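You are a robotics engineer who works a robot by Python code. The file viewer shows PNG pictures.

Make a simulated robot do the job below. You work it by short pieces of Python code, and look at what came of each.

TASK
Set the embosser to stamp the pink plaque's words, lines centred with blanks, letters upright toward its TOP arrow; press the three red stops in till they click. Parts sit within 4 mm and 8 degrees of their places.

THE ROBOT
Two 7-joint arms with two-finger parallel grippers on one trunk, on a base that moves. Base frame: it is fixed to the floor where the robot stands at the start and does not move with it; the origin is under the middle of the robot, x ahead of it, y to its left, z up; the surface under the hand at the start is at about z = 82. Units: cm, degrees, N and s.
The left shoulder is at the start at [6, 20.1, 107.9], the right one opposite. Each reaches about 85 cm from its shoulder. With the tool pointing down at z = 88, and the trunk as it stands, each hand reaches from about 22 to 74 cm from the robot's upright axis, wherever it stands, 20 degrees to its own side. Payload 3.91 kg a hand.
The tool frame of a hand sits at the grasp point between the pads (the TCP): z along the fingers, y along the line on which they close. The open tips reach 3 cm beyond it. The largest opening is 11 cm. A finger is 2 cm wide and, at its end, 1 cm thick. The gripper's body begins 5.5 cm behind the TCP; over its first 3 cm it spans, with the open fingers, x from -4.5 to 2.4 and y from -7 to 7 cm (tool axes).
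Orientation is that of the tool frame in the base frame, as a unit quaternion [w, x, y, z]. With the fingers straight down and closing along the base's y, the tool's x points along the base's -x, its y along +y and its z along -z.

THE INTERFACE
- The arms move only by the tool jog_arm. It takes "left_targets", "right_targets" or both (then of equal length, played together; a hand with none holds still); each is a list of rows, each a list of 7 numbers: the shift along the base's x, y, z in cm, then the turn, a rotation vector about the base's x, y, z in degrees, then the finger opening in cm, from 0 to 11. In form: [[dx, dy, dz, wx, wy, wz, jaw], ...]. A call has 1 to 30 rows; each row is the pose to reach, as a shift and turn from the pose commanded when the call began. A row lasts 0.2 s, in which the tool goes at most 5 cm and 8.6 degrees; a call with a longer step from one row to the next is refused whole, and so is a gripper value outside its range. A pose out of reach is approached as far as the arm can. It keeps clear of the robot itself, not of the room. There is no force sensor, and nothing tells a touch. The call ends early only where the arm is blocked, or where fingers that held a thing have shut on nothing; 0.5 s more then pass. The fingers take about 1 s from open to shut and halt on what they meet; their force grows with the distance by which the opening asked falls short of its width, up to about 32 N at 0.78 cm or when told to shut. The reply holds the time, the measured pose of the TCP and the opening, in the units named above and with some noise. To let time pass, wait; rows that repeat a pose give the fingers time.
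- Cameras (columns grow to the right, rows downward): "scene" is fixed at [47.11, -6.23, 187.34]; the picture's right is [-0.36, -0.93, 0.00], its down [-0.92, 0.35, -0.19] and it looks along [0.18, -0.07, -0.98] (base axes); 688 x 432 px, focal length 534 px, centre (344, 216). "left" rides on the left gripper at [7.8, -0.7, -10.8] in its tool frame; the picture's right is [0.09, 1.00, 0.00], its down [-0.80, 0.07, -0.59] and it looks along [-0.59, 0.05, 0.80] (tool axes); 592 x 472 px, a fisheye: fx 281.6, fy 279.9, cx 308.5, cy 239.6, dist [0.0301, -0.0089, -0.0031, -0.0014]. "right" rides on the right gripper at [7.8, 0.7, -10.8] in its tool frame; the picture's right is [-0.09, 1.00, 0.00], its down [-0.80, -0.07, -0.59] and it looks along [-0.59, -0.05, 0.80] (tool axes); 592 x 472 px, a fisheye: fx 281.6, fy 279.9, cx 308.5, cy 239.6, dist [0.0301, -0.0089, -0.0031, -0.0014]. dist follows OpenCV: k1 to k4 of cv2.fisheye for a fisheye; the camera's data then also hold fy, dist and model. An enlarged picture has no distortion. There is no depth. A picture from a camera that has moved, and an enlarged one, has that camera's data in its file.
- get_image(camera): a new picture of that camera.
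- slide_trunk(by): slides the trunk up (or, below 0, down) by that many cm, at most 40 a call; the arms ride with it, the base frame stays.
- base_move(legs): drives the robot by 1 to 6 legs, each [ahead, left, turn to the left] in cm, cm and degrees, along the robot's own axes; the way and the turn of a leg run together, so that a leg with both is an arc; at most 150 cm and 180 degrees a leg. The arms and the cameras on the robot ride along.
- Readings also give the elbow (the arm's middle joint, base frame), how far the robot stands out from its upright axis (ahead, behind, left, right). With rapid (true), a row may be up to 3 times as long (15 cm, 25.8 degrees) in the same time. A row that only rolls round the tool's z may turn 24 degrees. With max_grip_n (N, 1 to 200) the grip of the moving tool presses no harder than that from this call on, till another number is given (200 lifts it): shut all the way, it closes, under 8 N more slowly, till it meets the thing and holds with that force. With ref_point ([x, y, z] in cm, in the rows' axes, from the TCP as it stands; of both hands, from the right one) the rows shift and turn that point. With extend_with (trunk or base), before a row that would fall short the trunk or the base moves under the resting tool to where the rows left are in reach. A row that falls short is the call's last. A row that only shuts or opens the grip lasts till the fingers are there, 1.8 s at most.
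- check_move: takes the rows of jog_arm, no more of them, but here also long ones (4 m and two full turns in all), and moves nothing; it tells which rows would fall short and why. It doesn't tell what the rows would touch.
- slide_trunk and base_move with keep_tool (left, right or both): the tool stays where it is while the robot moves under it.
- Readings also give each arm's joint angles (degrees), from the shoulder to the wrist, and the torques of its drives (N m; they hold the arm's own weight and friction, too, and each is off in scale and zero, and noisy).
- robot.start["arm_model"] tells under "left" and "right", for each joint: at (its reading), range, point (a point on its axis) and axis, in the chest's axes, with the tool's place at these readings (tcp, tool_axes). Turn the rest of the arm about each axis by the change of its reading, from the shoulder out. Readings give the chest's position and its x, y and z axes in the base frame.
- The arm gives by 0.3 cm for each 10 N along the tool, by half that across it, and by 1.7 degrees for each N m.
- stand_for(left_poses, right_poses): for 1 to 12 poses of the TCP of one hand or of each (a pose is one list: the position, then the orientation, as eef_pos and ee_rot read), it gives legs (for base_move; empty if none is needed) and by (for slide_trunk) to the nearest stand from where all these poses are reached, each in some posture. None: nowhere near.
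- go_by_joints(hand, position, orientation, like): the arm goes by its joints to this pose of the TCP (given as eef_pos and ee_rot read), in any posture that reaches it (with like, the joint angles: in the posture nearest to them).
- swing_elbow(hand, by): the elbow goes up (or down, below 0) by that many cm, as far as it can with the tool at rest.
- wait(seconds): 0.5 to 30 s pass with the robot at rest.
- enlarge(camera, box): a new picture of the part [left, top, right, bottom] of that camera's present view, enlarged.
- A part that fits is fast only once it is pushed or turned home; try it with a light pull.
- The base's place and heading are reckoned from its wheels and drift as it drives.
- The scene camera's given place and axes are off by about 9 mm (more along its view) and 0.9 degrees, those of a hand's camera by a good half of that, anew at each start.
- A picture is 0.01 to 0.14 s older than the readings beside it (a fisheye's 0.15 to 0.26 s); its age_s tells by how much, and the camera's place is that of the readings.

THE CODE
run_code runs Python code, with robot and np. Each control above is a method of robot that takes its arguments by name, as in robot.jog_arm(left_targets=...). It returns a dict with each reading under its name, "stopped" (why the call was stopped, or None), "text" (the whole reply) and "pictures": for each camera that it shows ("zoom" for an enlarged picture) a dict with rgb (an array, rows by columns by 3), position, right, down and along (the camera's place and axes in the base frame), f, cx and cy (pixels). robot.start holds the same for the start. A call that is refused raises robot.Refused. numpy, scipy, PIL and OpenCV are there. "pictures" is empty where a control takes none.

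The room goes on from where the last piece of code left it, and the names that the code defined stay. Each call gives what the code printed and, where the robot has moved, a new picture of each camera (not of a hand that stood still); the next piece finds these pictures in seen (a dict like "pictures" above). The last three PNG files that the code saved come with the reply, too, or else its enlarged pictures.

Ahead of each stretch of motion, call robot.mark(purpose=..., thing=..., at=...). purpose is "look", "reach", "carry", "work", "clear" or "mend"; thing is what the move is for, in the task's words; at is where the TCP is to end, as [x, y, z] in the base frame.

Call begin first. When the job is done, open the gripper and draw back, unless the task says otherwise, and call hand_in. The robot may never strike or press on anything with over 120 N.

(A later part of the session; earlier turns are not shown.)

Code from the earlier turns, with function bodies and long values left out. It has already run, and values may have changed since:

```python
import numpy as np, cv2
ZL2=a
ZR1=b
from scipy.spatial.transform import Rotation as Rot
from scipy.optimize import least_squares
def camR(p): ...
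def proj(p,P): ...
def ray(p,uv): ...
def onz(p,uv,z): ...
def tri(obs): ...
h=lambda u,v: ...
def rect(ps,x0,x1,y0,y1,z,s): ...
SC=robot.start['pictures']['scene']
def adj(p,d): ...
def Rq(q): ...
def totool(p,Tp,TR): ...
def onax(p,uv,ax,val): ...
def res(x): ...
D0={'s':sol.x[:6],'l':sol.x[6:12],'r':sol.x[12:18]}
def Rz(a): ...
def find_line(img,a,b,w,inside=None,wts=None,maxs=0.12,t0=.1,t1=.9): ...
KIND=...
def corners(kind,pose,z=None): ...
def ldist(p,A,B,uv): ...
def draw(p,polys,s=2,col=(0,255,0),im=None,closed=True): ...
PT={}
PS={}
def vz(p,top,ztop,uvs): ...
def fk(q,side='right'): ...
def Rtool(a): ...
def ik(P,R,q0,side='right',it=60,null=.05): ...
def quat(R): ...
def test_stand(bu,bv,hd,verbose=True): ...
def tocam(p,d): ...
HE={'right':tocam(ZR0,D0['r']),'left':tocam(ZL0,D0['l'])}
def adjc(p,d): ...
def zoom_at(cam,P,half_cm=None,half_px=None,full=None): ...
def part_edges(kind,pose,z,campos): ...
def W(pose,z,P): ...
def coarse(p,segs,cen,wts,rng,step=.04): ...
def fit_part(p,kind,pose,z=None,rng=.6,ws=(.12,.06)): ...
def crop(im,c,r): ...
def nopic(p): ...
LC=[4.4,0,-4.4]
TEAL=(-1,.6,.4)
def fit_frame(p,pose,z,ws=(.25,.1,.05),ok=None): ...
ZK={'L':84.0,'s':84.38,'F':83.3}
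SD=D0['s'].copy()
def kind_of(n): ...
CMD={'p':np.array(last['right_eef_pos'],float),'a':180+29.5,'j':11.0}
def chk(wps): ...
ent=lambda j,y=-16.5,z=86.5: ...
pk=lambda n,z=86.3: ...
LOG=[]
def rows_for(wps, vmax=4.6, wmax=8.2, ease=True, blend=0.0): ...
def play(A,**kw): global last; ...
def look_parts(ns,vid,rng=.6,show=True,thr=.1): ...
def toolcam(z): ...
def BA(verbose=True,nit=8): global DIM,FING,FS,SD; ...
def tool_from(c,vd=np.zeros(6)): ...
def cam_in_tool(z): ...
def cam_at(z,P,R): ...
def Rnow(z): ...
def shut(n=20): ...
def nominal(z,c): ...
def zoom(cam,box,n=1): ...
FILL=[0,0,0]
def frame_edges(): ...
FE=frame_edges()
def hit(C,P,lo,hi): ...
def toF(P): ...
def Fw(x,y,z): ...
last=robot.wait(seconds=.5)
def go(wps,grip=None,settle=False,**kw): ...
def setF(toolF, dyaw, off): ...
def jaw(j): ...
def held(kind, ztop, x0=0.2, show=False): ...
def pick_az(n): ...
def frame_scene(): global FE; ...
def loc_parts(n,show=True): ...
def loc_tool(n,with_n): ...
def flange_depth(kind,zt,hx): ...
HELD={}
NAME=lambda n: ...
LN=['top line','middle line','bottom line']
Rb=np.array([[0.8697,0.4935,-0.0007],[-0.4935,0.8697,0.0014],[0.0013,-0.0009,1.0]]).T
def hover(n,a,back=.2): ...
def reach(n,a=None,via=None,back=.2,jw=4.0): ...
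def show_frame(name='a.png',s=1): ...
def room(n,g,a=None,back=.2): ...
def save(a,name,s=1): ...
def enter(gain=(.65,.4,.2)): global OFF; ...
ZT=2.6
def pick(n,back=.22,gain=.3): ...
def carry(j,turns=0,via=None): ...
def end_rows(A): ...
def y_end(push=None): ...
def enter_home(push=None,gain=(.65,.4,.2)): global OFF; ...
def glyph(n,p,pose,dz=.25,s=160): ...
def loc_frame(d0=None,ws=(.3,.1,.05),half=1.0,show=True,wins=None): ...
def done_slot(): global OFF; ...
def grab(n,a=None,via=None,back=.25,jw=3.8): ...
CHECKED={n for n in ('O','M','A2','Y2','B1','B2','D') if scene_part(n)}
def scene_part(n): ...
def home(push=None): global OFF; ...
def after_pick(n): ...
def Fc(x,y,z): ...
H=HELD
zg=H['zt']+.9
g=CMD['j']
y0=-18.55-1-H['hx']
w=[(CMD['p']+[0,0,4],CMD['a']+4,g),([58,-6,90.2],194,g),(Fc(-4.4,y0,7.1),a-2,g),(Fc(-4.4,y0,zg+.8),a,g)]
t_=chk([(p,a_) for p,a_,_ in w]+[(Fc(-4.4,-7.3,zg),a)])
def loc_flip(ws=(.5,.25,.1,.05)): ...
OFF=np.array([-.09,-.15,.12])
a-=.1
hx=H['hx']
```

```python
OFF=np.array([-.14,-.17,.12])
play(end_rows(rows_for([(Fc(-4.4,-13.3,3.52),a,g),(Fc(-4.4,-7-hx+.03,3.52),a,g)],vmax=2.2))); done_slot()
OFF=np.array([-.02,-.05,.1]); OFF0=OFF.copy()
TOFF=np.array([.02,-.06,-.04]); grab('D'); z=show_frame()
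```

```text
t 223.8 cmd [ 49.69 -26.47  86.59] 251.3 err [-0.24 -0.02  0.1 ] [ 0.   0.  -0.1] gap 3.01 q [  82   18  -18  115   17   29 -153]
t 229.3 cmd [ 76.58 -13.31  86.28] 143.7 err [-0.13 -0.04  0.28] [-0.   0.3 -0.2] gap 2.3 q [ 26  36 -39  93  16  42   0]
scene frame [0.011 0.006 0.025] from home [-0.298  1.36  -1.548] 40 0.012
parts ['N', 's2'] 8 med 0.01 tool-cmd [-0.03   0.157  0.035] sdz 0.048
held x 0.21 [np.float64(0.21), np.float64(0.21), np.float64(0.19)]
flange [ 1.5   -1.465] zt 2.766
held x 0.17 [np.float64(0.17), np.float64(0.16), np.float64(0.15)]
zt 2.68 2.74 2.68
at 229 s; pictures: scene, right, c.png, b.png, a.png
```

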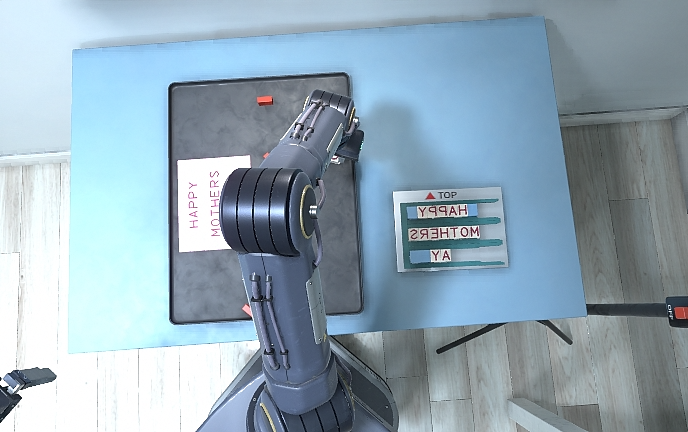

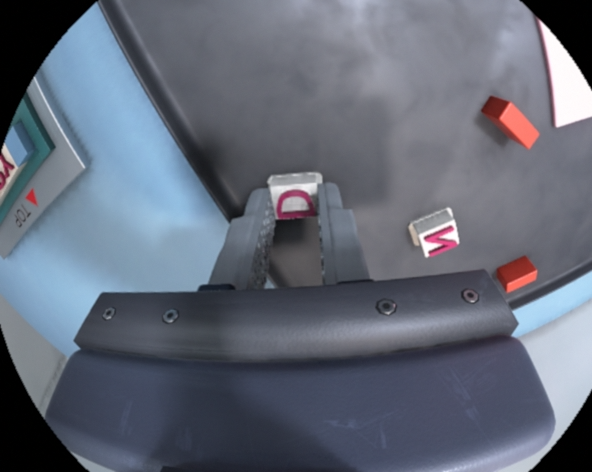

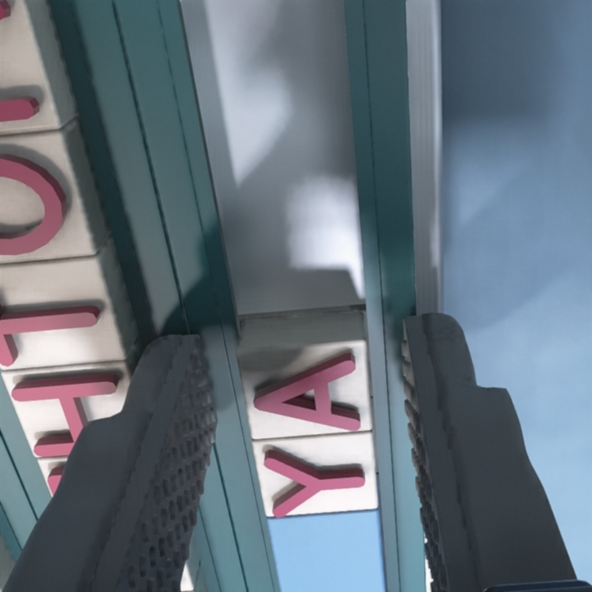

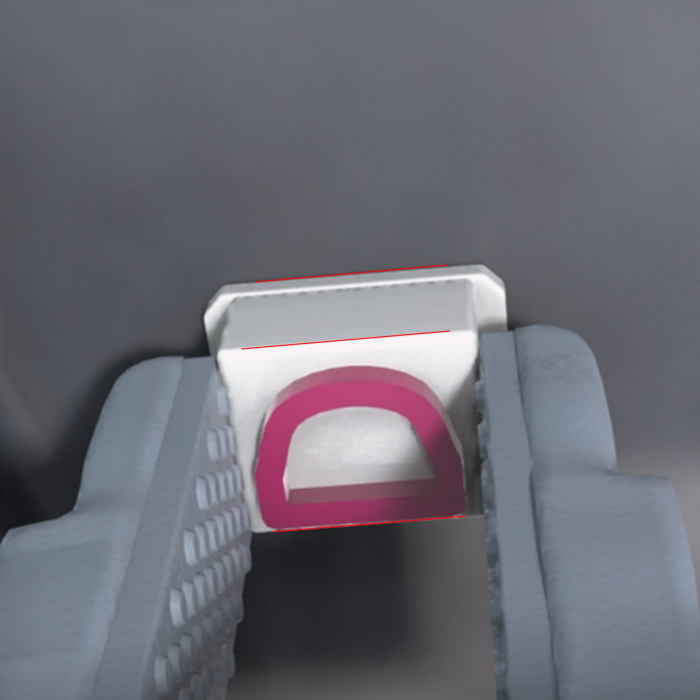

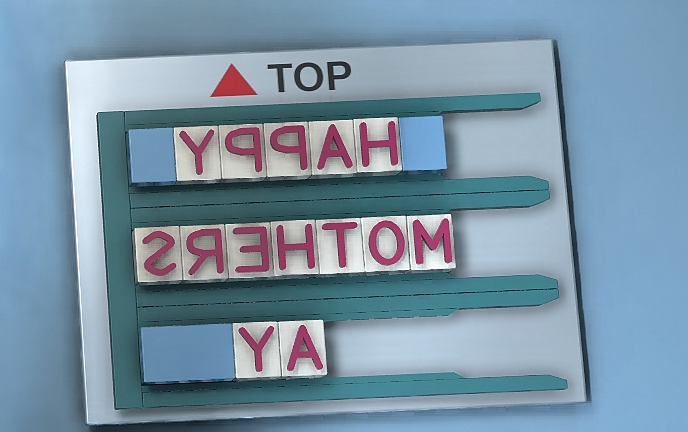

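```python
carry(2); enter(); home(); TOFF=np.array([.04,.03,-.05]); grab('B1',a=23); z=show_frame()
```

```text
t 232.3 cmd [ 45.64 -38.09  86.98] 71.2 err [-0.25 -0.21  0.14] [-0.3  0.4 -0.4] gap 2.3 q [ 75  35 -48  93  44  50   0]
frame: n 36 med 0.005 tool in F [ -4.483 -19.629   4.04 ] rot [-0.18  0.3  -0.33] tool-cmd F [-0.103 -0.159  0.256]
held x 0.17 [np.float64(0.09), np.float64(0.19), np.float64(0.16)]
t 233.9 cmd [ 47.46 -32.9   86.57] 71.2 err [-0.22 -0.04  0.36] [-0.   0.3 -0.4] gap 2.3 q [ 67  30 -49 104  43  43   2]
frame: n 20 med 0.003 tool in F [ -4.4   -14.183   3.658] rot [ 0.03  0.18 -0.15] tool-cmd F [-0.074 -0.207  0.284]
torques [-0.74, -11.56, -1.17, -1.4, 0.08, 0.33, -0.01]
held x 0.13 [np.float64(0.13), np.float64(0.14), np.float64(0.12)]
t 235.6 cmd [ 49.04 -28.22  86.66] 71.2 err [-0.25  0.05  0.21] [ 0.1  0.2 -0.2] gap 3.0 q [ 58  26 -50 112  41  37   6]
t 240.0 cmd [69.12 -1.33 86.29] 23.2 err [-0.02  0.06  0.26] [-0.2  0.1  0.1] gap 2.32 q [-11  45 -69 117  49  36 103]
scene frame [ 0.014  0.023 -0.048] from home [-0.284  1.384 -1.596] 38 0.013
parts [] 0 med 0.0 tool-cmd [-0.  0.  0.] sdz 0.12
held x 0.27 [np.float64(0.26), np.float64(0.31), np.float64(0.19)]
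flange [ 1.483 -1.473] zt 2.809
held x 0.22 [np.float64(0.22), np.float64(0.23), np.float64(0.14)]
zt 2.65 2.78 2.71
at 240 s; pictures: scene, right, c.png, b.png, a.png
```

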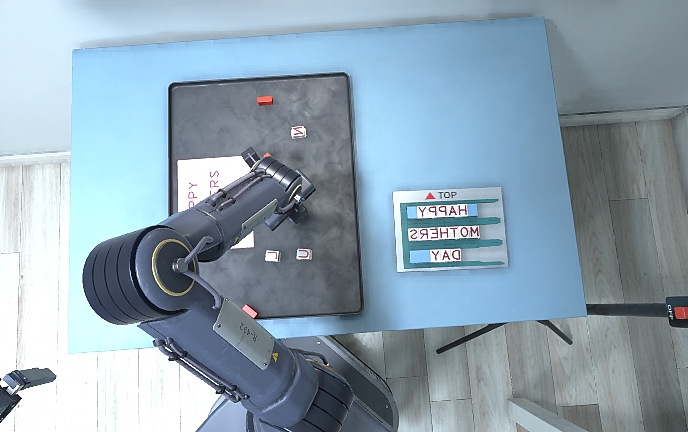

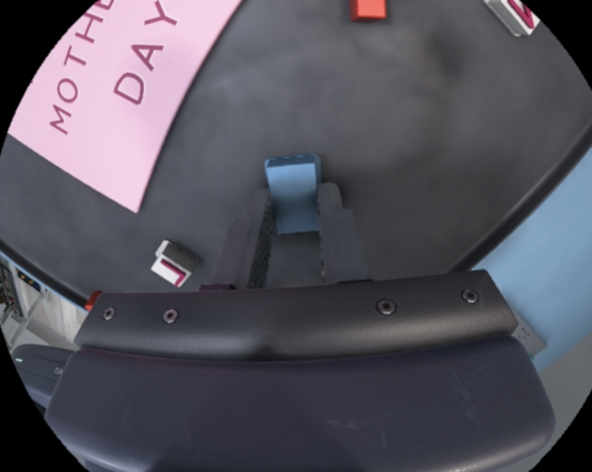

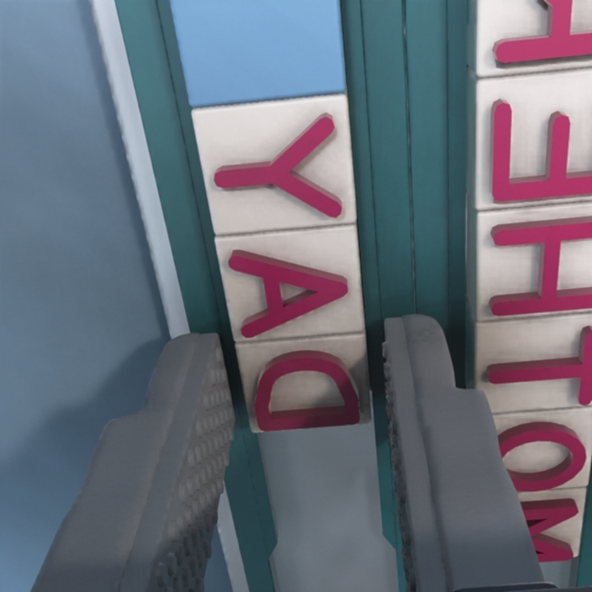

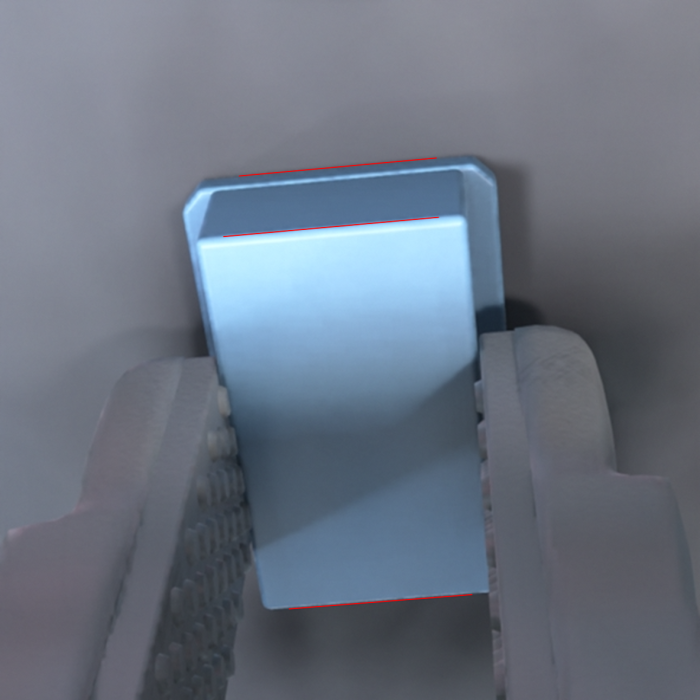

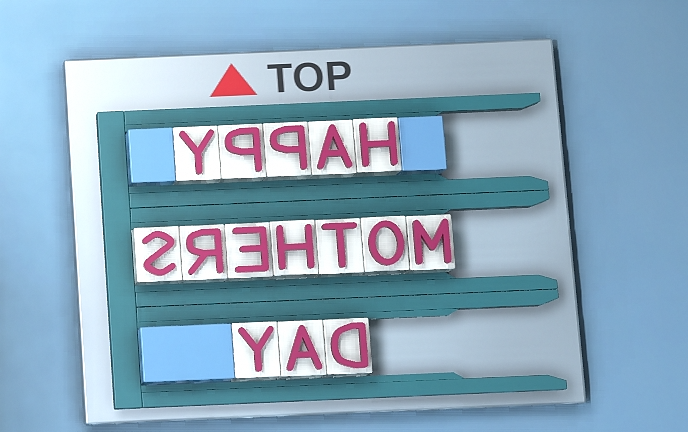

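```python
HELD['zt']=2.76; HELD['hx']=held('B',2.76); OFF=np.array([-.05,-.1,.12])
carry(2); enter(); home(push=.15)
print({n:scene_part(n) for n in ('s1','s2','s3')})
for n,a_,via in (('s2',112,None),('s1',164,None),('s1',-16,None),('s3',120.6,[57,-3]),('s3',300.6,[57,-3]),('s3',-59.4,[57,-3])):
    v=[([*via,90.5],(71+a_)/2)] if via else []
    print(n,a_,chk([(CMD['p']+[0,0,3.5],71.2)]+v+[(pk(n,91),a_),(pk(n),a_),(pk(n,91),a_)]+v+[(Fc(0,-19.3,7.5),71.2)]))
```

```text
held x 0.19 [np.float64(0.2), np.float64(0.2), np.float64(0.12)]
t 243.3 cmd [ 45.36 -38.98  87.03] 71.2 err [-0.11  0.    0.09] [0.1 0.3 0. ] gap 2.32 q [ 76  36 -48  91  44  51   0]
frame: n 33 med 0.005 tool in F [ -4.418 -20.365   3.845] rot [-0.14  0.37 -0.06] tool-cmd F [-0.068  0.075  0.005]
held x 0.2 [np.float64(0.12), np.float64(0.22), np.float64(0.19)]
t 244.8 cmd [ 47.1  -33.9   86.68] 71.2 err [-0.13 -0.15  0.34] [-0.4  0.3  0. ] gap 2.32 q [ 68  31 -49 102  43  44   2]
frame: n 17 med 0.004 tool in F [ -4.355 -15.264   3.659] rot [-0.1   0.15  0.03] tool-cmd F [-0.016 -0.194  0.176]
torques [-0.89, -11.74, -1.55, -1.61, 0.03, 0.35, -0.01]
held x 0.2 [np.float64(0.19), np.float64(0.22), np.float64(0.19)]
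t 246.4 cmd [ 48.01 -30.99  86.7 ] 71.2 err [-0.15  0.05  0.01] [0.3 0.2 0.1] gap 2.99 q [ 64  28 -49 107  42  41   3]
scene s1 [ 0.001 -0.003 -0.094] 4 0.017
scene s2 [ 0.    -0.006 -0.195] 4 0.006
scene s3 [ 0.003 -0.004  0.209] 4 0.012
{'s1': np.True_, 's2': np.True_, 's3': np.True_}
s2 112 every row is in reach
s1 164 every row is in reach
s1 -16 every row is in reach
s3 120.6 every row is in reach
s3 300.6 every row is in reach
s3 -59.4 right hand would fall short: row 3, 4, 5 (row 3: joint 2, 7 at its end (1 is at the shoulder); short by 0.9 cm and 3.0 degrees; another posture of the arm reaches the last pose; with extend_with the robot looks for a place from which the rows are in reach)
at 246 s; pictures: scene, right, b.png, a.png, c.png
```

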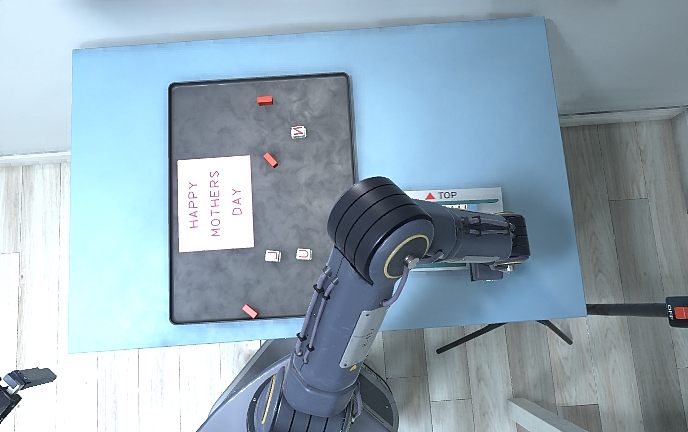

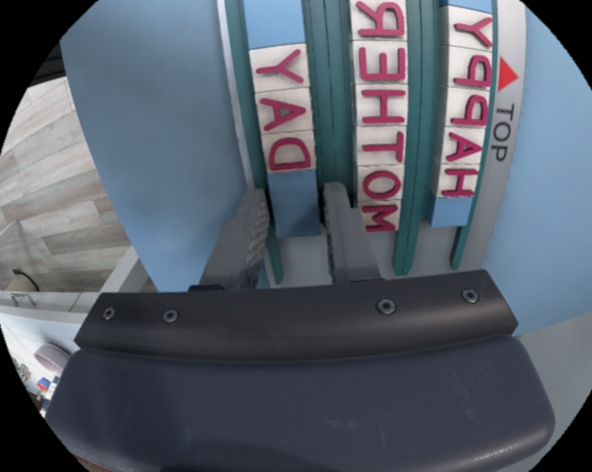

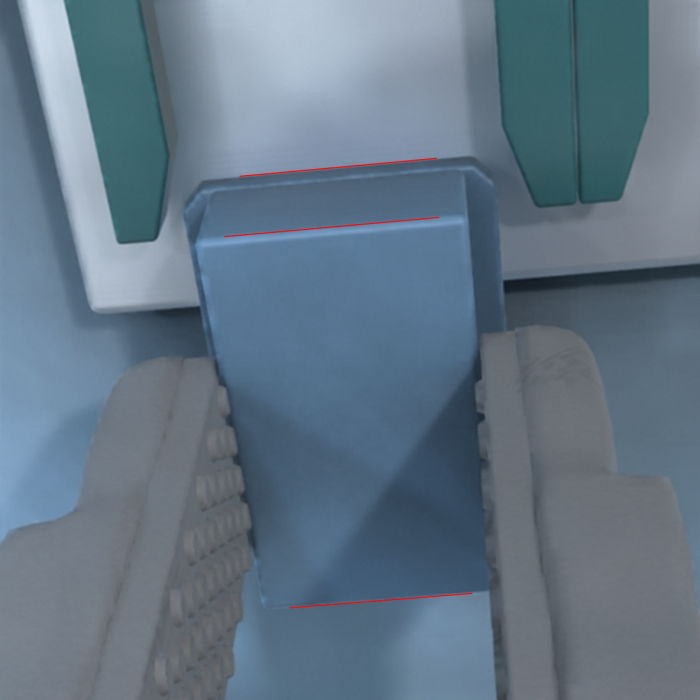

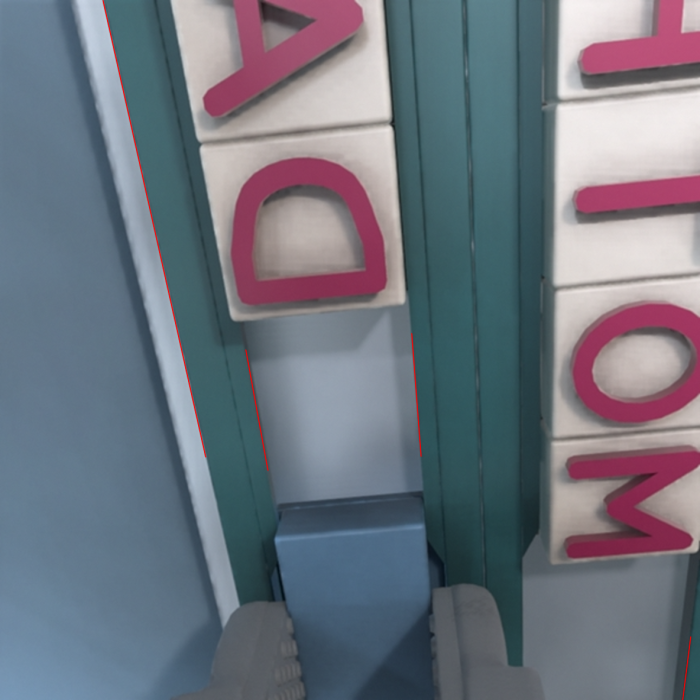

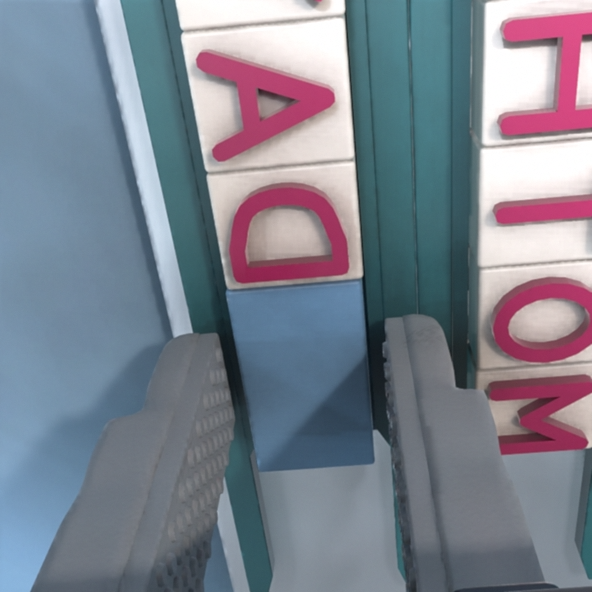

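```python
uv=proj(adj(SC,SD),corners('s',PS['s3']).mean(0))[0]; zs3=adj(zoom('scene',[uv[0]-57,uv[1]-36,uv[0]+58,uv[1]+36]),D0['s'])
po=np.array([53.261,12.541,30.6]); s=50
def rect_loc(p,z):
    xs=np.arange(2,-5,-1/s); ys=np.arange(3,-3,-1/s); Y,X=np.meshgrid(ys,xs); Pw=W(po,z,np.c_[X.ravel(),Y.ravel(),np.zeros(X.size)])
    uv=proj(p,Pw).reshape(X.shape+(2,)).astype(np.float32); im=cv2.remap(p['rgb'],uv[...,0],uv[...,1],cv2.INTER_CUBIC)
    cv2.rectangle(im,(int(2*s),int((2+1.85)*s)),(int(4*s),int((2+2.85)*s)),(0,255,0),1); return im
save(np.vstack([np.hstack([rect_loc(p,z) for z in (82.9,83.3,83.7,84.1)]) for p in (zs3,adj(ZL2,D0['l']),adj(ZR1,D0['r']))]),'a.png')
```

```text
at 246 s; pictures: a.png
```

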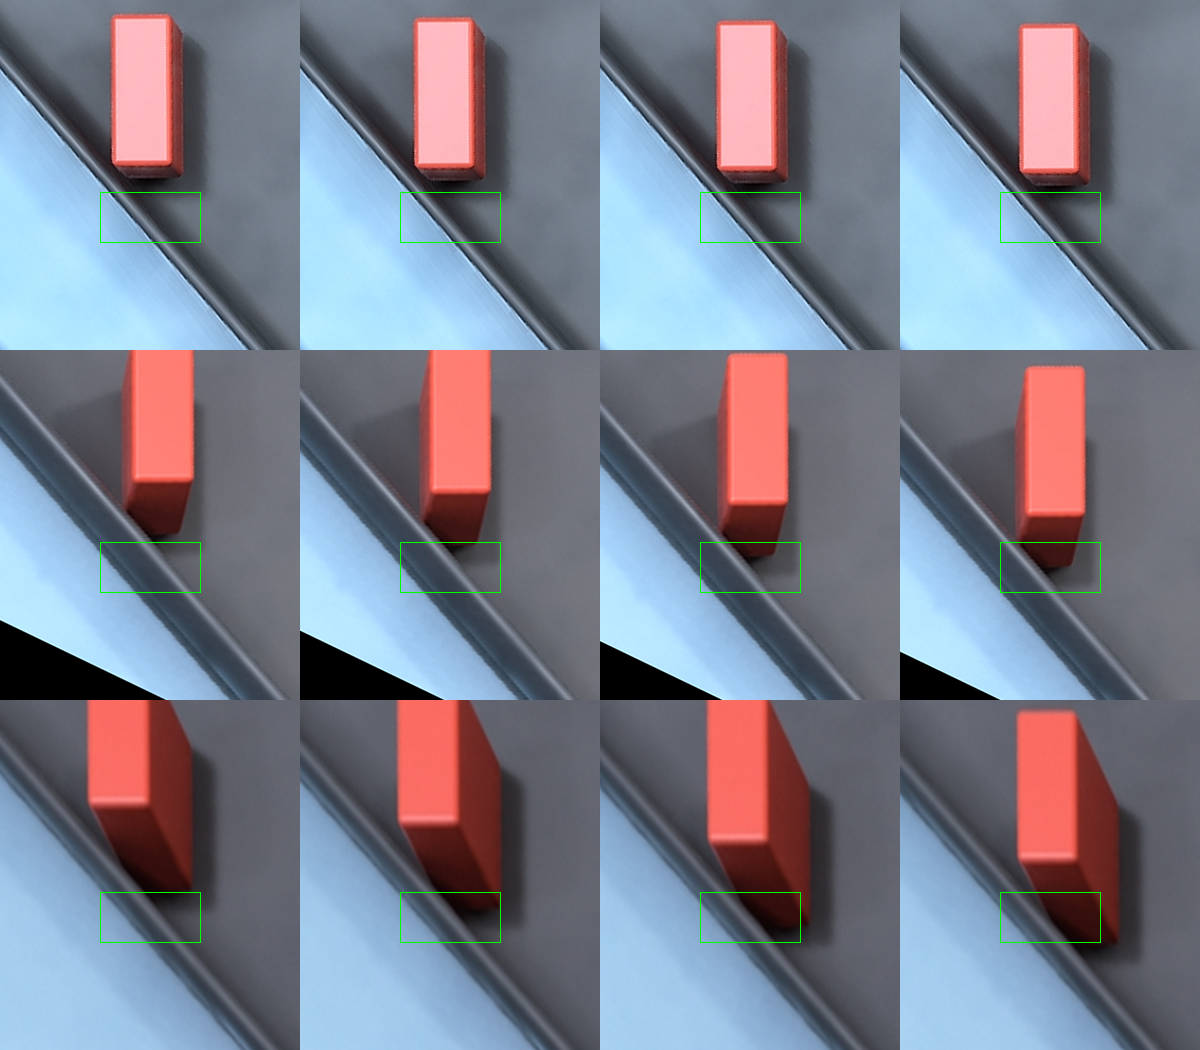

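```python
v=([57,-3,90.5],96)
print(chk([(CMD['p']+[0,0,3.5],71.2),(pk('s2',91),112),(pk('s2'),112),(pk('s2',91),112),(Fc(0,-18,7.5),71.2),(Fc(0,-15,3.5),71.2),(Fc(0,-15,7.5),71.2),v,(pk('s3',91),120.6),(pk('s3',86.7),120.6),(pk('s3',91),120.6),v,(Fc(-4.4,-18,7.5),71.2)]))
CHECKED|={'s1','s2','s3'}
def after_pick(n):
    k='s'; P,_,sd=loc_tool(n,False); z1=P[2]-KIND[k][2]
    w=np.array([1/max(sd,.025)**2*(abs(z1-ZT)<.25),1/.07**2]); zt=w@[z1,ZT]/w.sum()
    hx=held(k,zt,0,show=True); HELD.update(n=n,k=k,zt=zt,hx=hx,half=.6); print('zt',round(z1,2),round(zt,2))
ZT=2.35; GRIP=2.2; TOFF=np.array([.02,-.02,0.]); grab('s2',a=112,back=0,jw=4.4); z=show_frame('a.png',2)
p=adj(z,SD)
for c in LC:
    a_,b_=proj(p,[Fw(c-1,-14,.9),Fw(c+1,-14,.9)]); r=find_line(p['rgb'],a_,b_,6,maxs=.02); print(toF(onz(p,r[0],ZK['F']+.9))[:,1])
```

```text
every row is in reach
t 250.9 cmd [80.36 -0.84 86.38] 112.0 err [-0.24  0.11 -0.02] [ 0.2  0.  -0.1] gap 2.9 q [  6  43 -46  93  21  42  44]
scene frame [-0.006  0.028 -0.182] from home [-0.29   1.412 -1.778] 31 0.014
parts [] 0 med 0.0 tool-cmd [ 0. -0.  0.] sdz 0.12
held x -0.21 [np.float64(-0.24), np.float64(-0.21), np.float64(-0.2)]
zt 2.35 2.35
[-13.895 -13.885]
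[-13.908 -13.91 ]
[-13.913 -13.914]
at 251 s; pictures: scene, right, b.png, a.png
```

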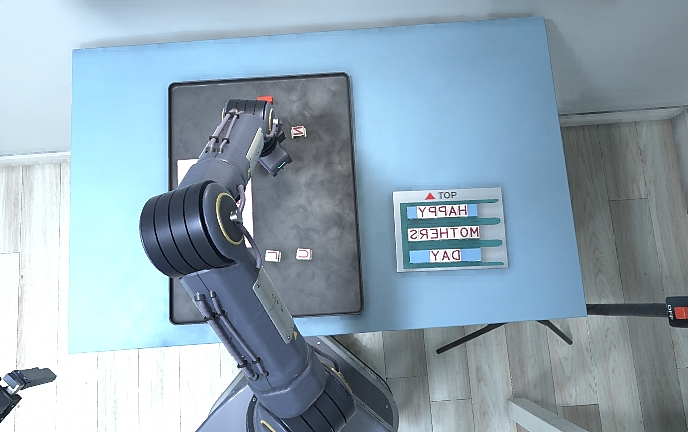

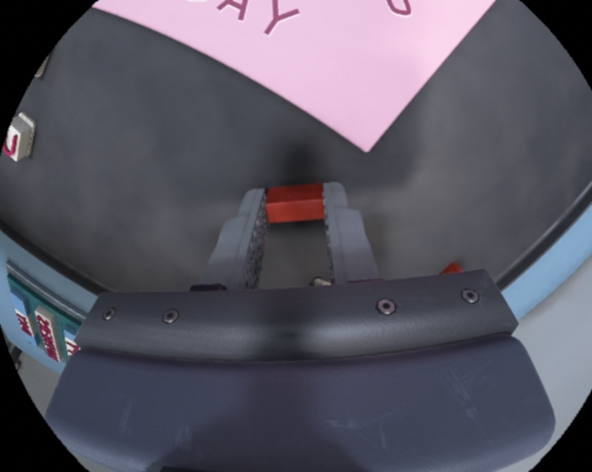

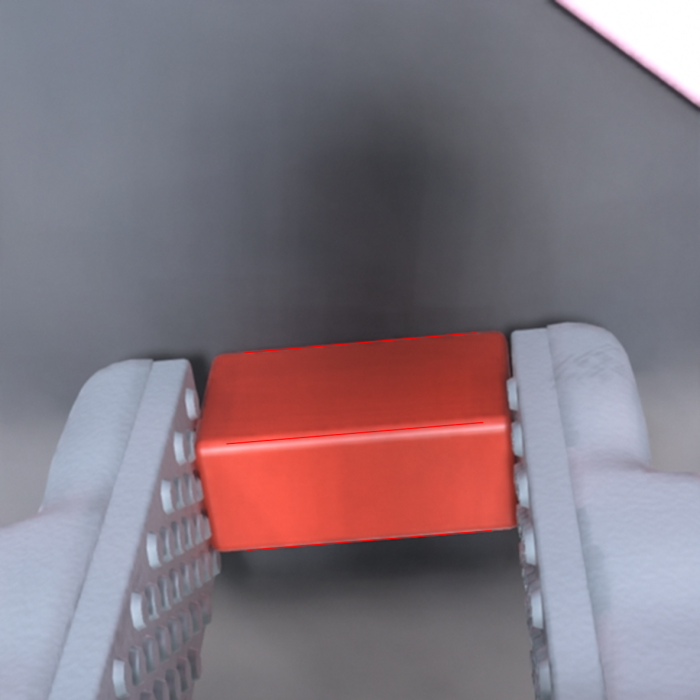

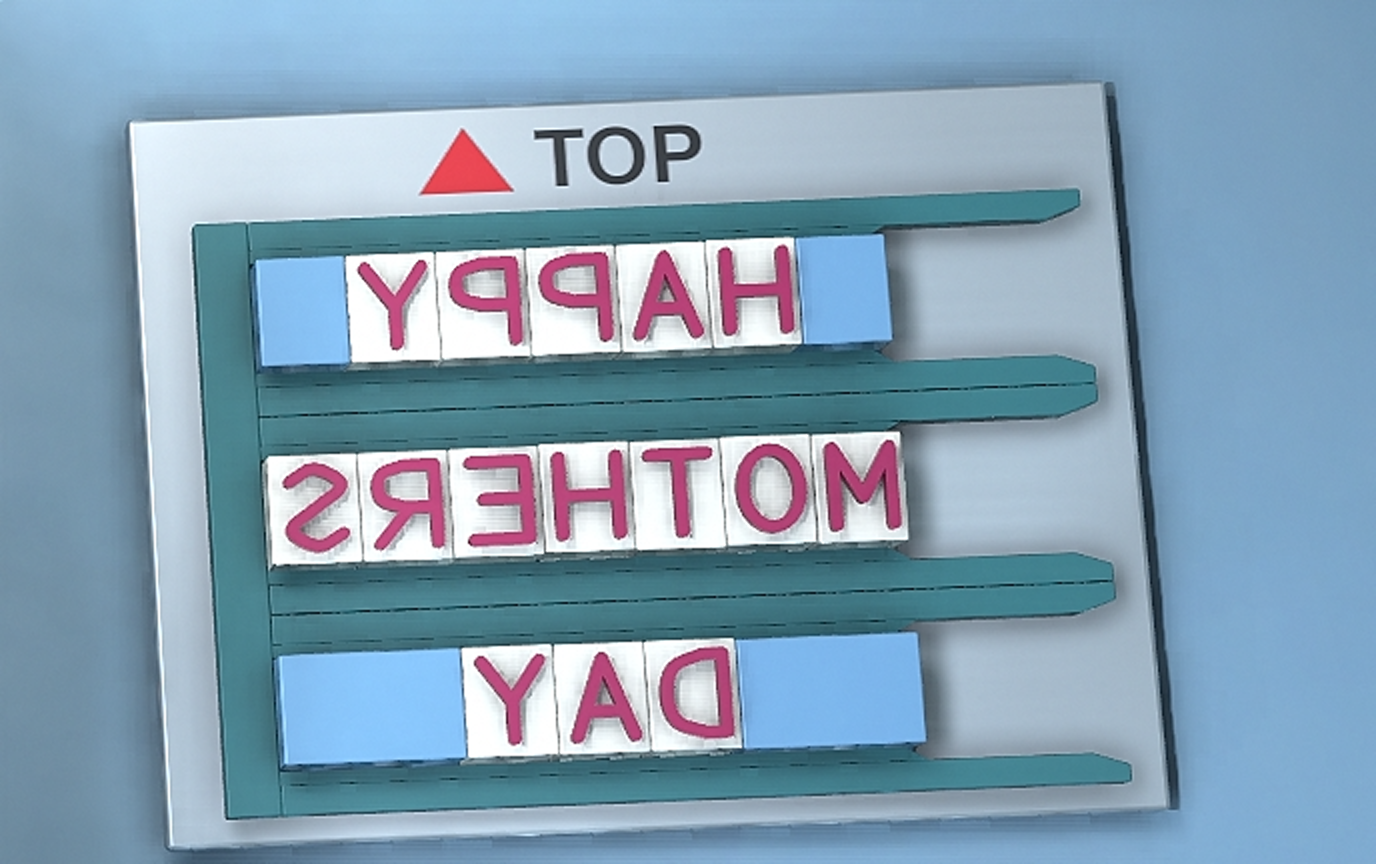

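```python
def carry_stop(j,via=None):
    global OFF
    H=HELD; zg=H['zt']+1.29; y0=-18.65-.6-H['hx']; a=PS['F'][2]+90.15; H.update(j=j,a=a,zg=zg); g=CMD['j']
    robot.mark(purpose='carry',thing='red stop to the end of the '+LN[j],at=[float(v) for v in Fc(LC[j],-14.75-H['hx'],zg)])
    da=a-CMD['a']; up=CMD['p']+[0,0,4.4]; end=Fc(LC[j],y0,7.7)
    w=[(up,CMD['a']+np.clip(da*.08,-4,4),g)]+([(np.r_[via,end[2]],CMD['a']+da/2,g)] if via is not None else [])+[(end,a-np.clip(da*.03,-2,2),g),(Fc(LC[j],y0,zg+.7),a,g)]
    A=rows_for(w,blend=1.8); play(np.vstack([A,np.r_[Fc(LC[j],y0,zg+.33),a,g],np.r_[Fc(LC[j],y0,zg+.27),a,g]]))
    P,rv,pp=loc_frame(d0=Rz(PS['F'][2])@OFF,half=.8,ws=(.5,.25,.1,.05),show=False); o=(P-CMD['p'])@Rz(PS['F'][2])
    hx=held('s',H['zt'],x0=H['hx'],show=True)
    assert abs(hx-H['hx'])<.08 and np.abs(o-OFF)[:2].max()<.45 and abs(rv[2])<1 and LOG[-1][1][2]<.4
    d=o-OFF; d[2]=np.clip(d[2],-.15,.15); OFF=OFF+d*[.7,.4,.2]
    A=rows_for([(Fc(LC[j],y0+.5,zg+.27),a,g),(Fc(LC[j],-15.1-hx,zg+.27),a,g)],vmax=1.6)
    play(np.vstack([A,np.r_[Fc(LC[j],-14.84-hx,zg+.27),a,g],np.r_[Fc(LC[j],-14.8-hx,zg+.27),a,g]]))
    return state()
def state():
    P,rv,pp=loc_frame(d0=Rz(PS['F'][2])@OFF+[0,0,max(0,LOG[-1][1][2]-.15)],half=.8,ws=(.5,.25,.1,.05),show=False); print('torques',last['right_joint torques'])
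    held('s',HELD['zt'],x0=HELD['hx'],show=True); return toF(P)[0],rv
OFF=np.array([0,-.05,.1]); T,rv=carry_stop(1)
```

```text
t 254.6 cmd [ 49.88 -38.96  87.  ] 71.2 err [-0.26 -0.1   0.06] [0.1 0.3 0.1] gap 2.9 q [ 72  36 -47  88  42  52   7]
frame: n 29 med 0.005 tool in F [ -0.089 -19.004   3.835] rot [0.15 0.28 0.21] tool-cmd F [-0.089 -0.014  0.025]
held x -0.2 [np.float64(-0.28), np.float64(-0.19), np.float64(-0.21)]
t 256.3 cmd [ 51.38 -34.8   87.02] 71.2 err [-0.24 -0.19  0.11] [-0.   0.3  0.1] gap 2.9 q [ 64  32 -48  96  40  47  10]
frame: n 13 med 0.004 tool in F [  0.039 -14.575   3.844] rot [0.08 0.17 0.21] tool-cmd F [-0.024 -0.011  0.019]
torques [-1.19, -14.13, -2.31, -2.91, 0.17, 0.33, -0.06]
held x -0.2 [np.float64(-0.28), np.float64(-0.19), np.float64(-0.21)]
at 256 s; pictures: scene, right, b.png
```

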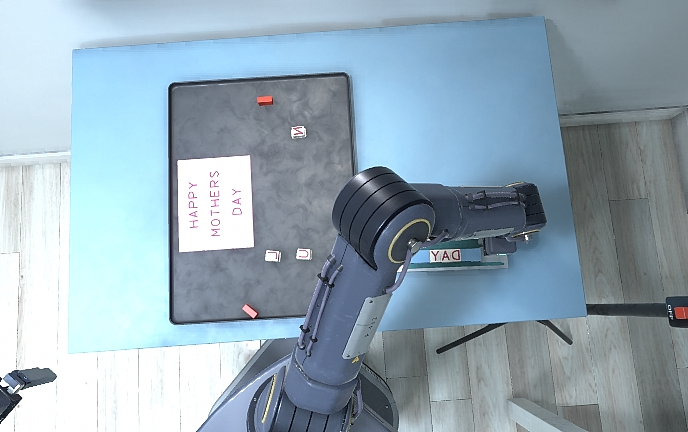

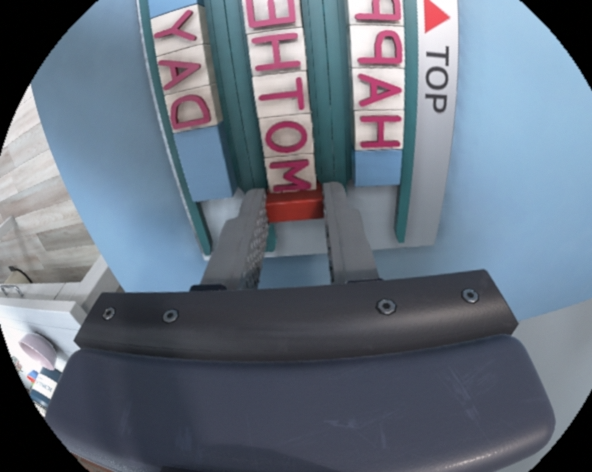

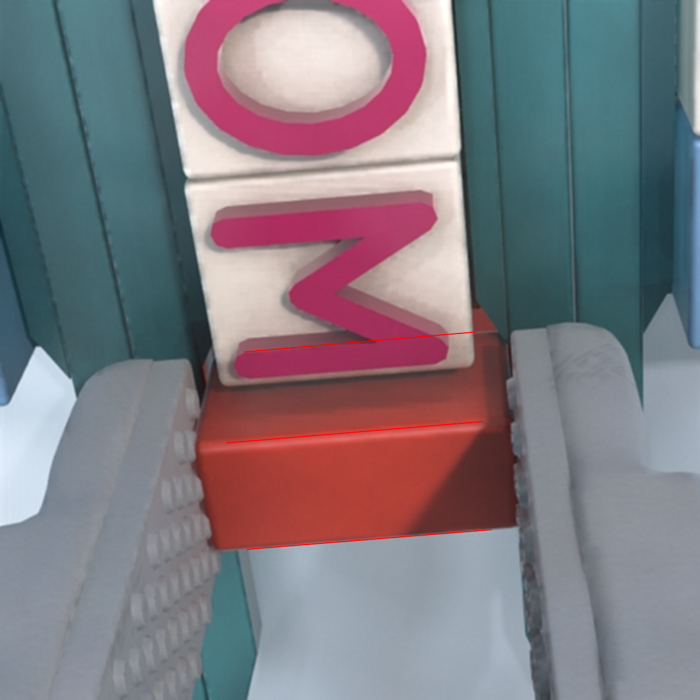

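```python
H=HELD; a=H['a']; g=CMD['j']; OFF=np.array([-.03,-.02,.03])
robot.mark(purpose='work',thing='red stop of the middle line, pressed in',at=[float(v) for v in Fc(0,-14.55,3.6)])
go([(Fc(0,-14.55,3.45),a,g)],settle=True); T,rv=state()
go([(Fc(0,-14.55,3.1),a,g)],vmax=.5,settle=True); T,rv=state()
```

```text
t 256.8 cmd [ 51.36 -34.75  86.61] 71.2 err [-0.17 -0.14  0.38] [-0.1  0.2 -0. ] gap 2.9 q [ 64  33 -49  97  42  46   9]
frame: n 12 med 0.002 tool in F [  0.008 -14.52    3.686] rot [-0.01  0.12  0.13] tool-cmd F [-0.022  0.01   0.266]
torques [-1.74, -12.66, -1.83, -2.54, 0.2, 0.53, -0.01]
held x -0.19 [np.float64(-0.23), np.float64(-0.19), np.float64(-0.18)]
t 257.5 cmd [ 51.36 -34.75  86.26] 71.2 err [-0.29 -0.36  0.49] [-0.1  0.2 -0. ] gap 2.9 q [ 64  33 -49  96  42  46   9]
frame: n 12 med 0.003 tool in F [  0.009 -14.624   3.565] rot [-0.04  0.08  0.2 ] tool-cmd F [-0.021 -0.094  0.495]
torques [-1.51, -10.09, -0.04, -1.45, 0.28, 0.8, -0.02]
held x -0.18 [np.float64(-0.23), np.float64(-0.19), np.float64(-0.13)]
at 258 s; pictures: scene, right, b.png
```

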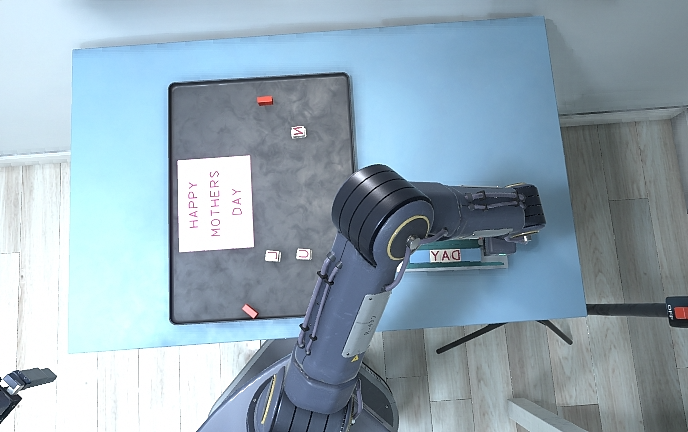

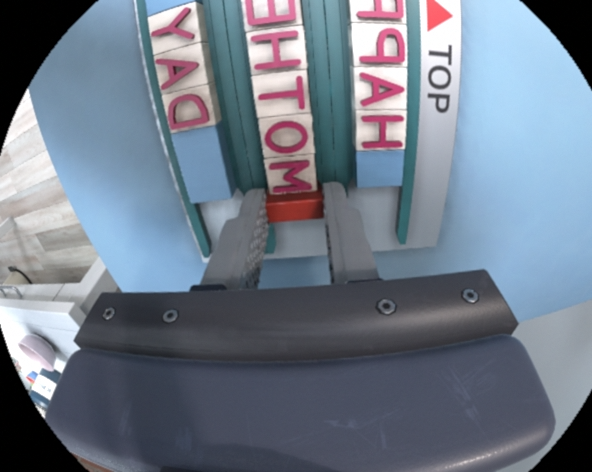

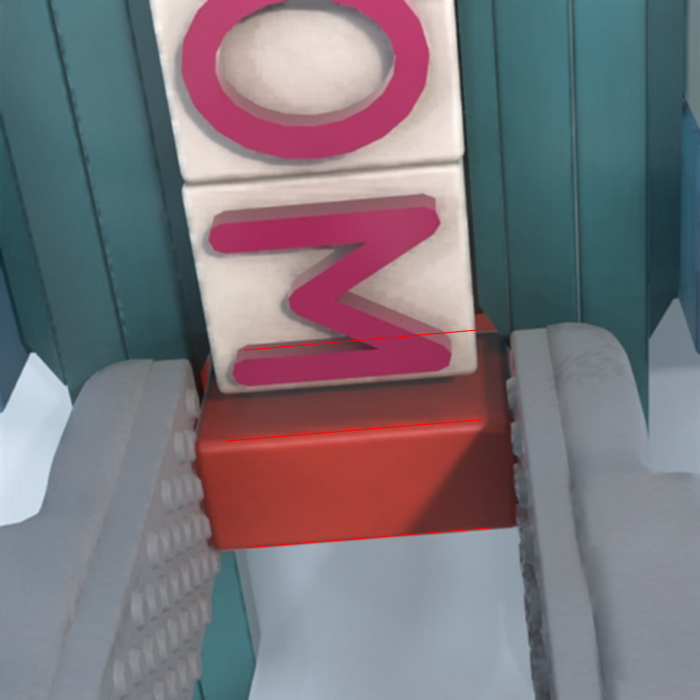

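```python
go([(Fc(0,-14.5,2.6),a,g)],vmax=.5,settle=True); T,rv=state()
```

```text
t 258.4 cmd [ 51.37 -34.71  85.76] 71.2 err [-0.31 -0.4   0.99] [-0.1  0.2 -0. ] gap 2.9 q [ 64  34 -49  96  42  47   9]
time: 258.4
left_eef_pos: [50.5, 43.01, 113.54]
left_ee_rot: [0.0, -0.255, 0.967, 0.0]
left_finger_gap: 11.02
left_joint angles: [-35.3, 18.0, 1.4, 96.1, -16.7, 78.7, 41.8]
left_joint torques: [-4.83, -7.01, 2.07, -5.13, 0.04, -0.06, 0.02]
left_elbow: [20.38, 49.43, 140.32]
right_eef_pos: [51.06, -35.11, 86.75]
right_ee_rot: [0.0, 0.813, 0.582, -0.002]
right_finger_gap: 2.9
right_joint angles: [64.5, 33.5, -48.8, 96.2, 41.9, 46.6, 8.6]
right_joint torques: [-1.77, -6.35, 1.13, 0.39, 0.22, 0.38, 0.06]
right_elbow: [55.11, -12.68, 128.5]
right joints allow a turn about the tool's z of: [180.0, -230.0]
trunk travel left (down, up): [-52.3, 6.7]
robot x, y, heading: [20.23, 20.2, 29.6]
stands out: [42.7, 28.7, 32.5, 68.9]
chest position: [20.31, 20.2, 107.93]
chest axes: [[0.8697, 0.4936, -0.0007], [-0.4936, 0.8697, -0.0001], [0.0005, 0.0004, 1.0]]
Traceback (most recent call last):
  File "code76", line 2, in <module>
    go([(Fc(0,-14.5,2.6),a,g)],vmax=.5,settle=True); T,rv=state()
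    ~~^^^^^^^^^^^^^^^^^^^^^^^^^^^^^^^^^^^^^^^^^^^^^
  File "code32", line 7, in go
    return play(A,**({'max_grip_n':grip} if grip else {}))
  File "code19", line 31, in play
    if last['stopped'] or np.linalg.norm(e)>1.0: print(last['text']); raise RuntimeError('stopped: %s'%last['stopped'])
                                                                      ^^^^^^^^^^^^^^^^^^^^^^^^^^^^^^^^^^^^^^^^^^^^^^^^^
RuntimeError: stopped: None
at 258 s; pictures: scene
```

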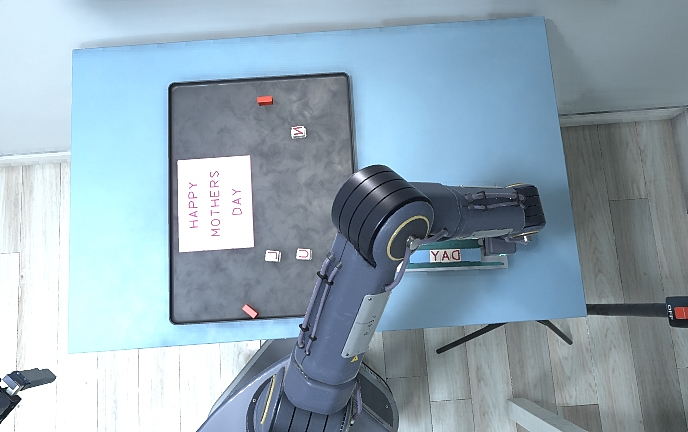

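```python
def play(A,tol=1.0,**kw):
    global last
    A=np.atleast_2d(A); nb=int(np.ceil(len(A)/30))
    for part in np.array_split(A,nb):
        rows=[[float(v) for v in list(r[:3]-CMD['p'])+[0,0,r[3]-CMD['a'],r[4]]] for r in part]
        last=robot.jog_arm(right_targets=rows,**kw); r=part[-1]; CMD.update(p=r[:3].copy(),a=r[3],j=r[4])
        R=Rq(last['right_ee_rot']); e=np.array(last['right_eef_pos'])-CMD['p']; er=np.degrees(Rot.from_matrix(R@Rtool(CMD['a']).T).as_rotvec())
        LOG.append((dict(CMD),e,er,last['right_joint angles']))
        print('t',last['time'],'cmd',CMD['p'].round(2),round(CMD['a'],1),'err',e.round(2),er.round(1),'gap',last['right_finger_gap'],'q',np.round(last['right_joint angles']).astype(int))
        if last['stopped'] or np.linalg.norm(e)>tol: print(last['text']); raise RuntimeError('stopped: %s'%last['stopped'])
    return last
T,rv=state()
play([np.r_[Fc(0,-14.58,z_),a,g] for z_ in (3.1,3.5,3.78,3.8)]); T,rv=state()
```

```text
frame: n 12 med 0.004 tool in F [  0.006 -14.624   3.55 ] rot [-0.05  0.04  0.19] tool-cmd F [-0.024 -0.144  0.98 ]
torques [-1.77, -6.35, 1.13, 0.39, 0.22, 0.38, 0.06]
held x -0.18 [np.float64(-0.23), np.float64(-0.19), np.float64(-0.12)]
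t 260.4 cmd [ 51.35 -34.78  86.96] 71.2 err [-0.08 -0.05  0.06] [0.2 0.1 0.1] gap 2.9 q [ 64  33 -49  96  41  47   9]
frame: n 13 med 0.003 tool in F [ -0.019 -14.723   3.822] rot [0.19 0.16 0.28] tool-cmd F [-0.049 -0.163  0.052]
torques [-0.62, -13.41, -3.24, -3.88, 0.0, -0.15, 0.04]
held x -0.19 [np.float64(-0.27), np.float64(-0.19), np.float64(-0.11)]
at 260 s; pictures: scene, b.png
```

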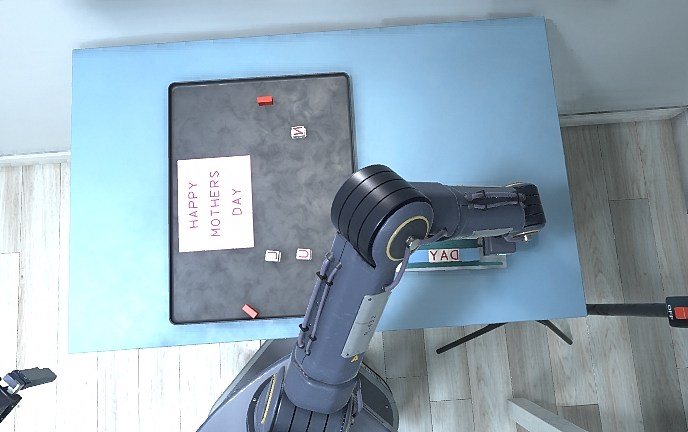

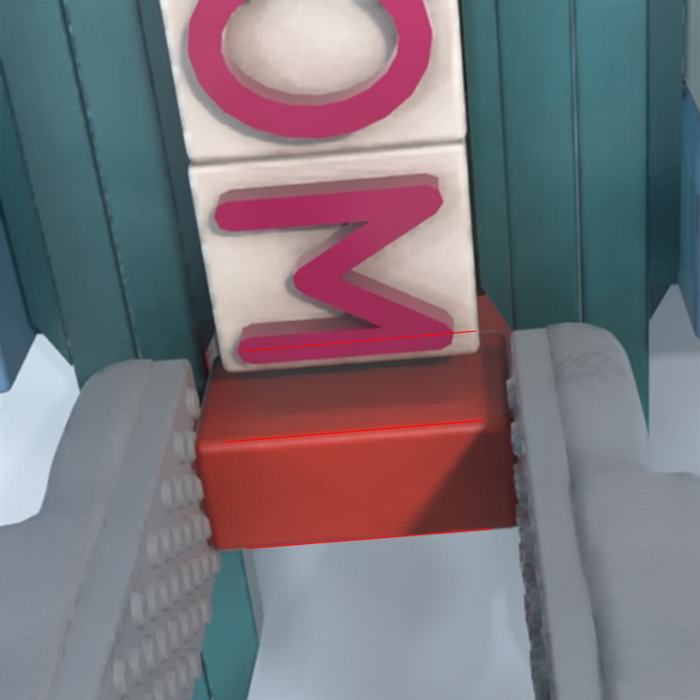

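```python
OFF=np.array([-.04,-.16,.04])
play([np.r_[Fc(0,-14.75,z_),a,g] for z_ in (4.08,4.08,3.8,3.55,3.4,3.38,3.38)]); T,rv=state()
```

```text
t 261.8 cmd [ 51.35 -34.81  86.53] 71.2 err [-0.09 -0.04  0.25] [ 0.3 -0.1  0.1] gap 2.9 q [ 65  33 -49  96  42  47   8]
frame: n 12 med 0.004 tool in F [  0.001 -14.728   3.565] rot [0.43 0.02 0.32] tool-cmd F [-0.039 -0.138  0.225]
torques [1.63, -11.73, -3.84, -2.55, -0.44, -0.74, -0.02]
held x -0.2 [np.float64(-0.28), np.float64(-0.19), np.float64(-0.22)]
at 262 s; pictures: scene, b.png
```

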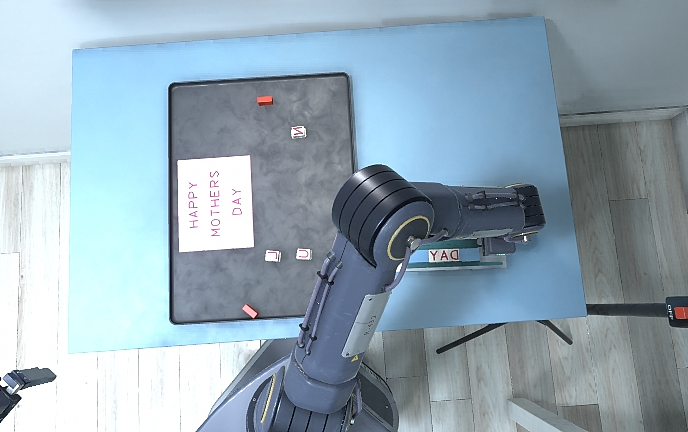

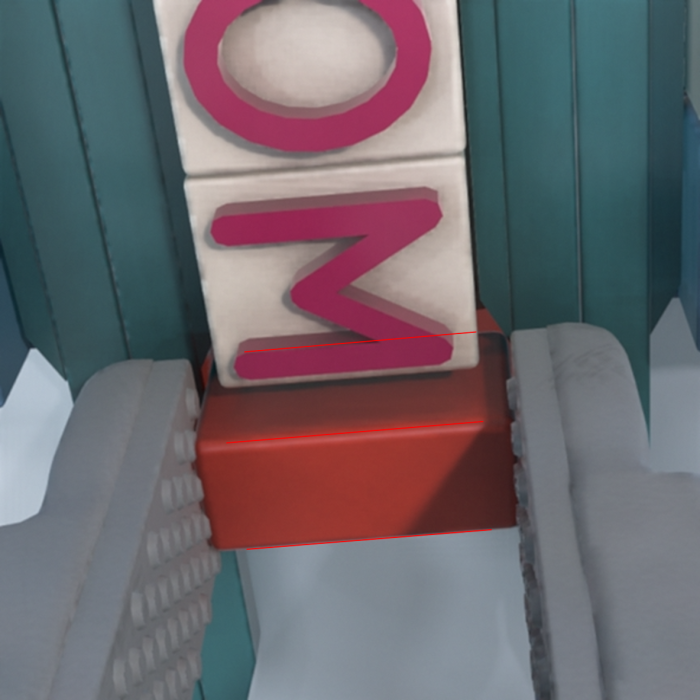

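```python
TAU0=np.array([-0.35,-13.9,-2.9,-3.65,0.0,-0.02,0.0])
def force(tau=None,q=None,tau0=None):
    q=q or last['right_joint angles']; tau=np.array(tau if tau is not None else last['right_joint torques']); p,R,ps,ax=fk(q); tip=p+R@[0,0,3.8]
    J=np.cross(ax,(tip-ps)/100); w=1/np.array([.4,.5,.4,.35,.06,.08,.05])
    F=-np.linalg.lstsq(J*w[:,None],(tau-(TAU0 if tau0 is None else tau0))*w,rcond=None)[0]; return ((Rb@F)@Rz(PS['F'][2])).round(1)
for t_ in ([-1.19,-14.13,-2.31,-2.91,0.17,0.33,-0.06],[-1.74,-12.66,-1.83,-2.54,0.2,0.53,-0.01],[-1.51,-10.09,-0.04,-1.45,0.28,0.8,-0.02],[-1.77,-6.35,1.13,0.39,0.22,0.38,0.06],[-0.62,-13.41,-3.24,-3.88,0.0,-0.15,0.04],None): print(force(t_))
last=robot.wait(seconds=.5); print(last['time'],np.array(last['right_eef_pos'])-CMD['p'],force()); T,rv=state()
z=zoom('scene',[390,178,520,274]); p=adj(z,SD)
pl=W(PS['F'],ZK['F']-.6,[[-7.2,2.4,0],[-7.2,-19.4,0],[9.0,-19.4,0],[9.0,2.4,0]])
save(draw(p,[pl]+[W(PS['F'],ZK['F'],e[:2]) for e in FE],col=(255,0,0)),'a.png')
```

```text
[-0.6 -1.6  0.1]
[-0.7 -2.4  2.8]
[-0.9 -3.5  9.5]
[-0.9 -2.  21.2]
[-0.1  0.5  0.8]
[2.1 3.3 6.3]
262.3 [-0.088 -0.048  0.246] [2.4 3.6 6.1]
frame: n 12 med 0.006 tool in F [  0.01  -14.7     3.545] rot [0.46 0.02 0.32] tool-cmd F [-0.03  -0.11   0.205]
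torques [1.9, -11.8, -4.14, -2.48, -0.47, -0.8, -0.02]
held x -0.2 [np.float64(-0.28), np.float64(-0.19), np.float64(-0.12)]
at 262 s; pictures: scene, b.png, a.png
```

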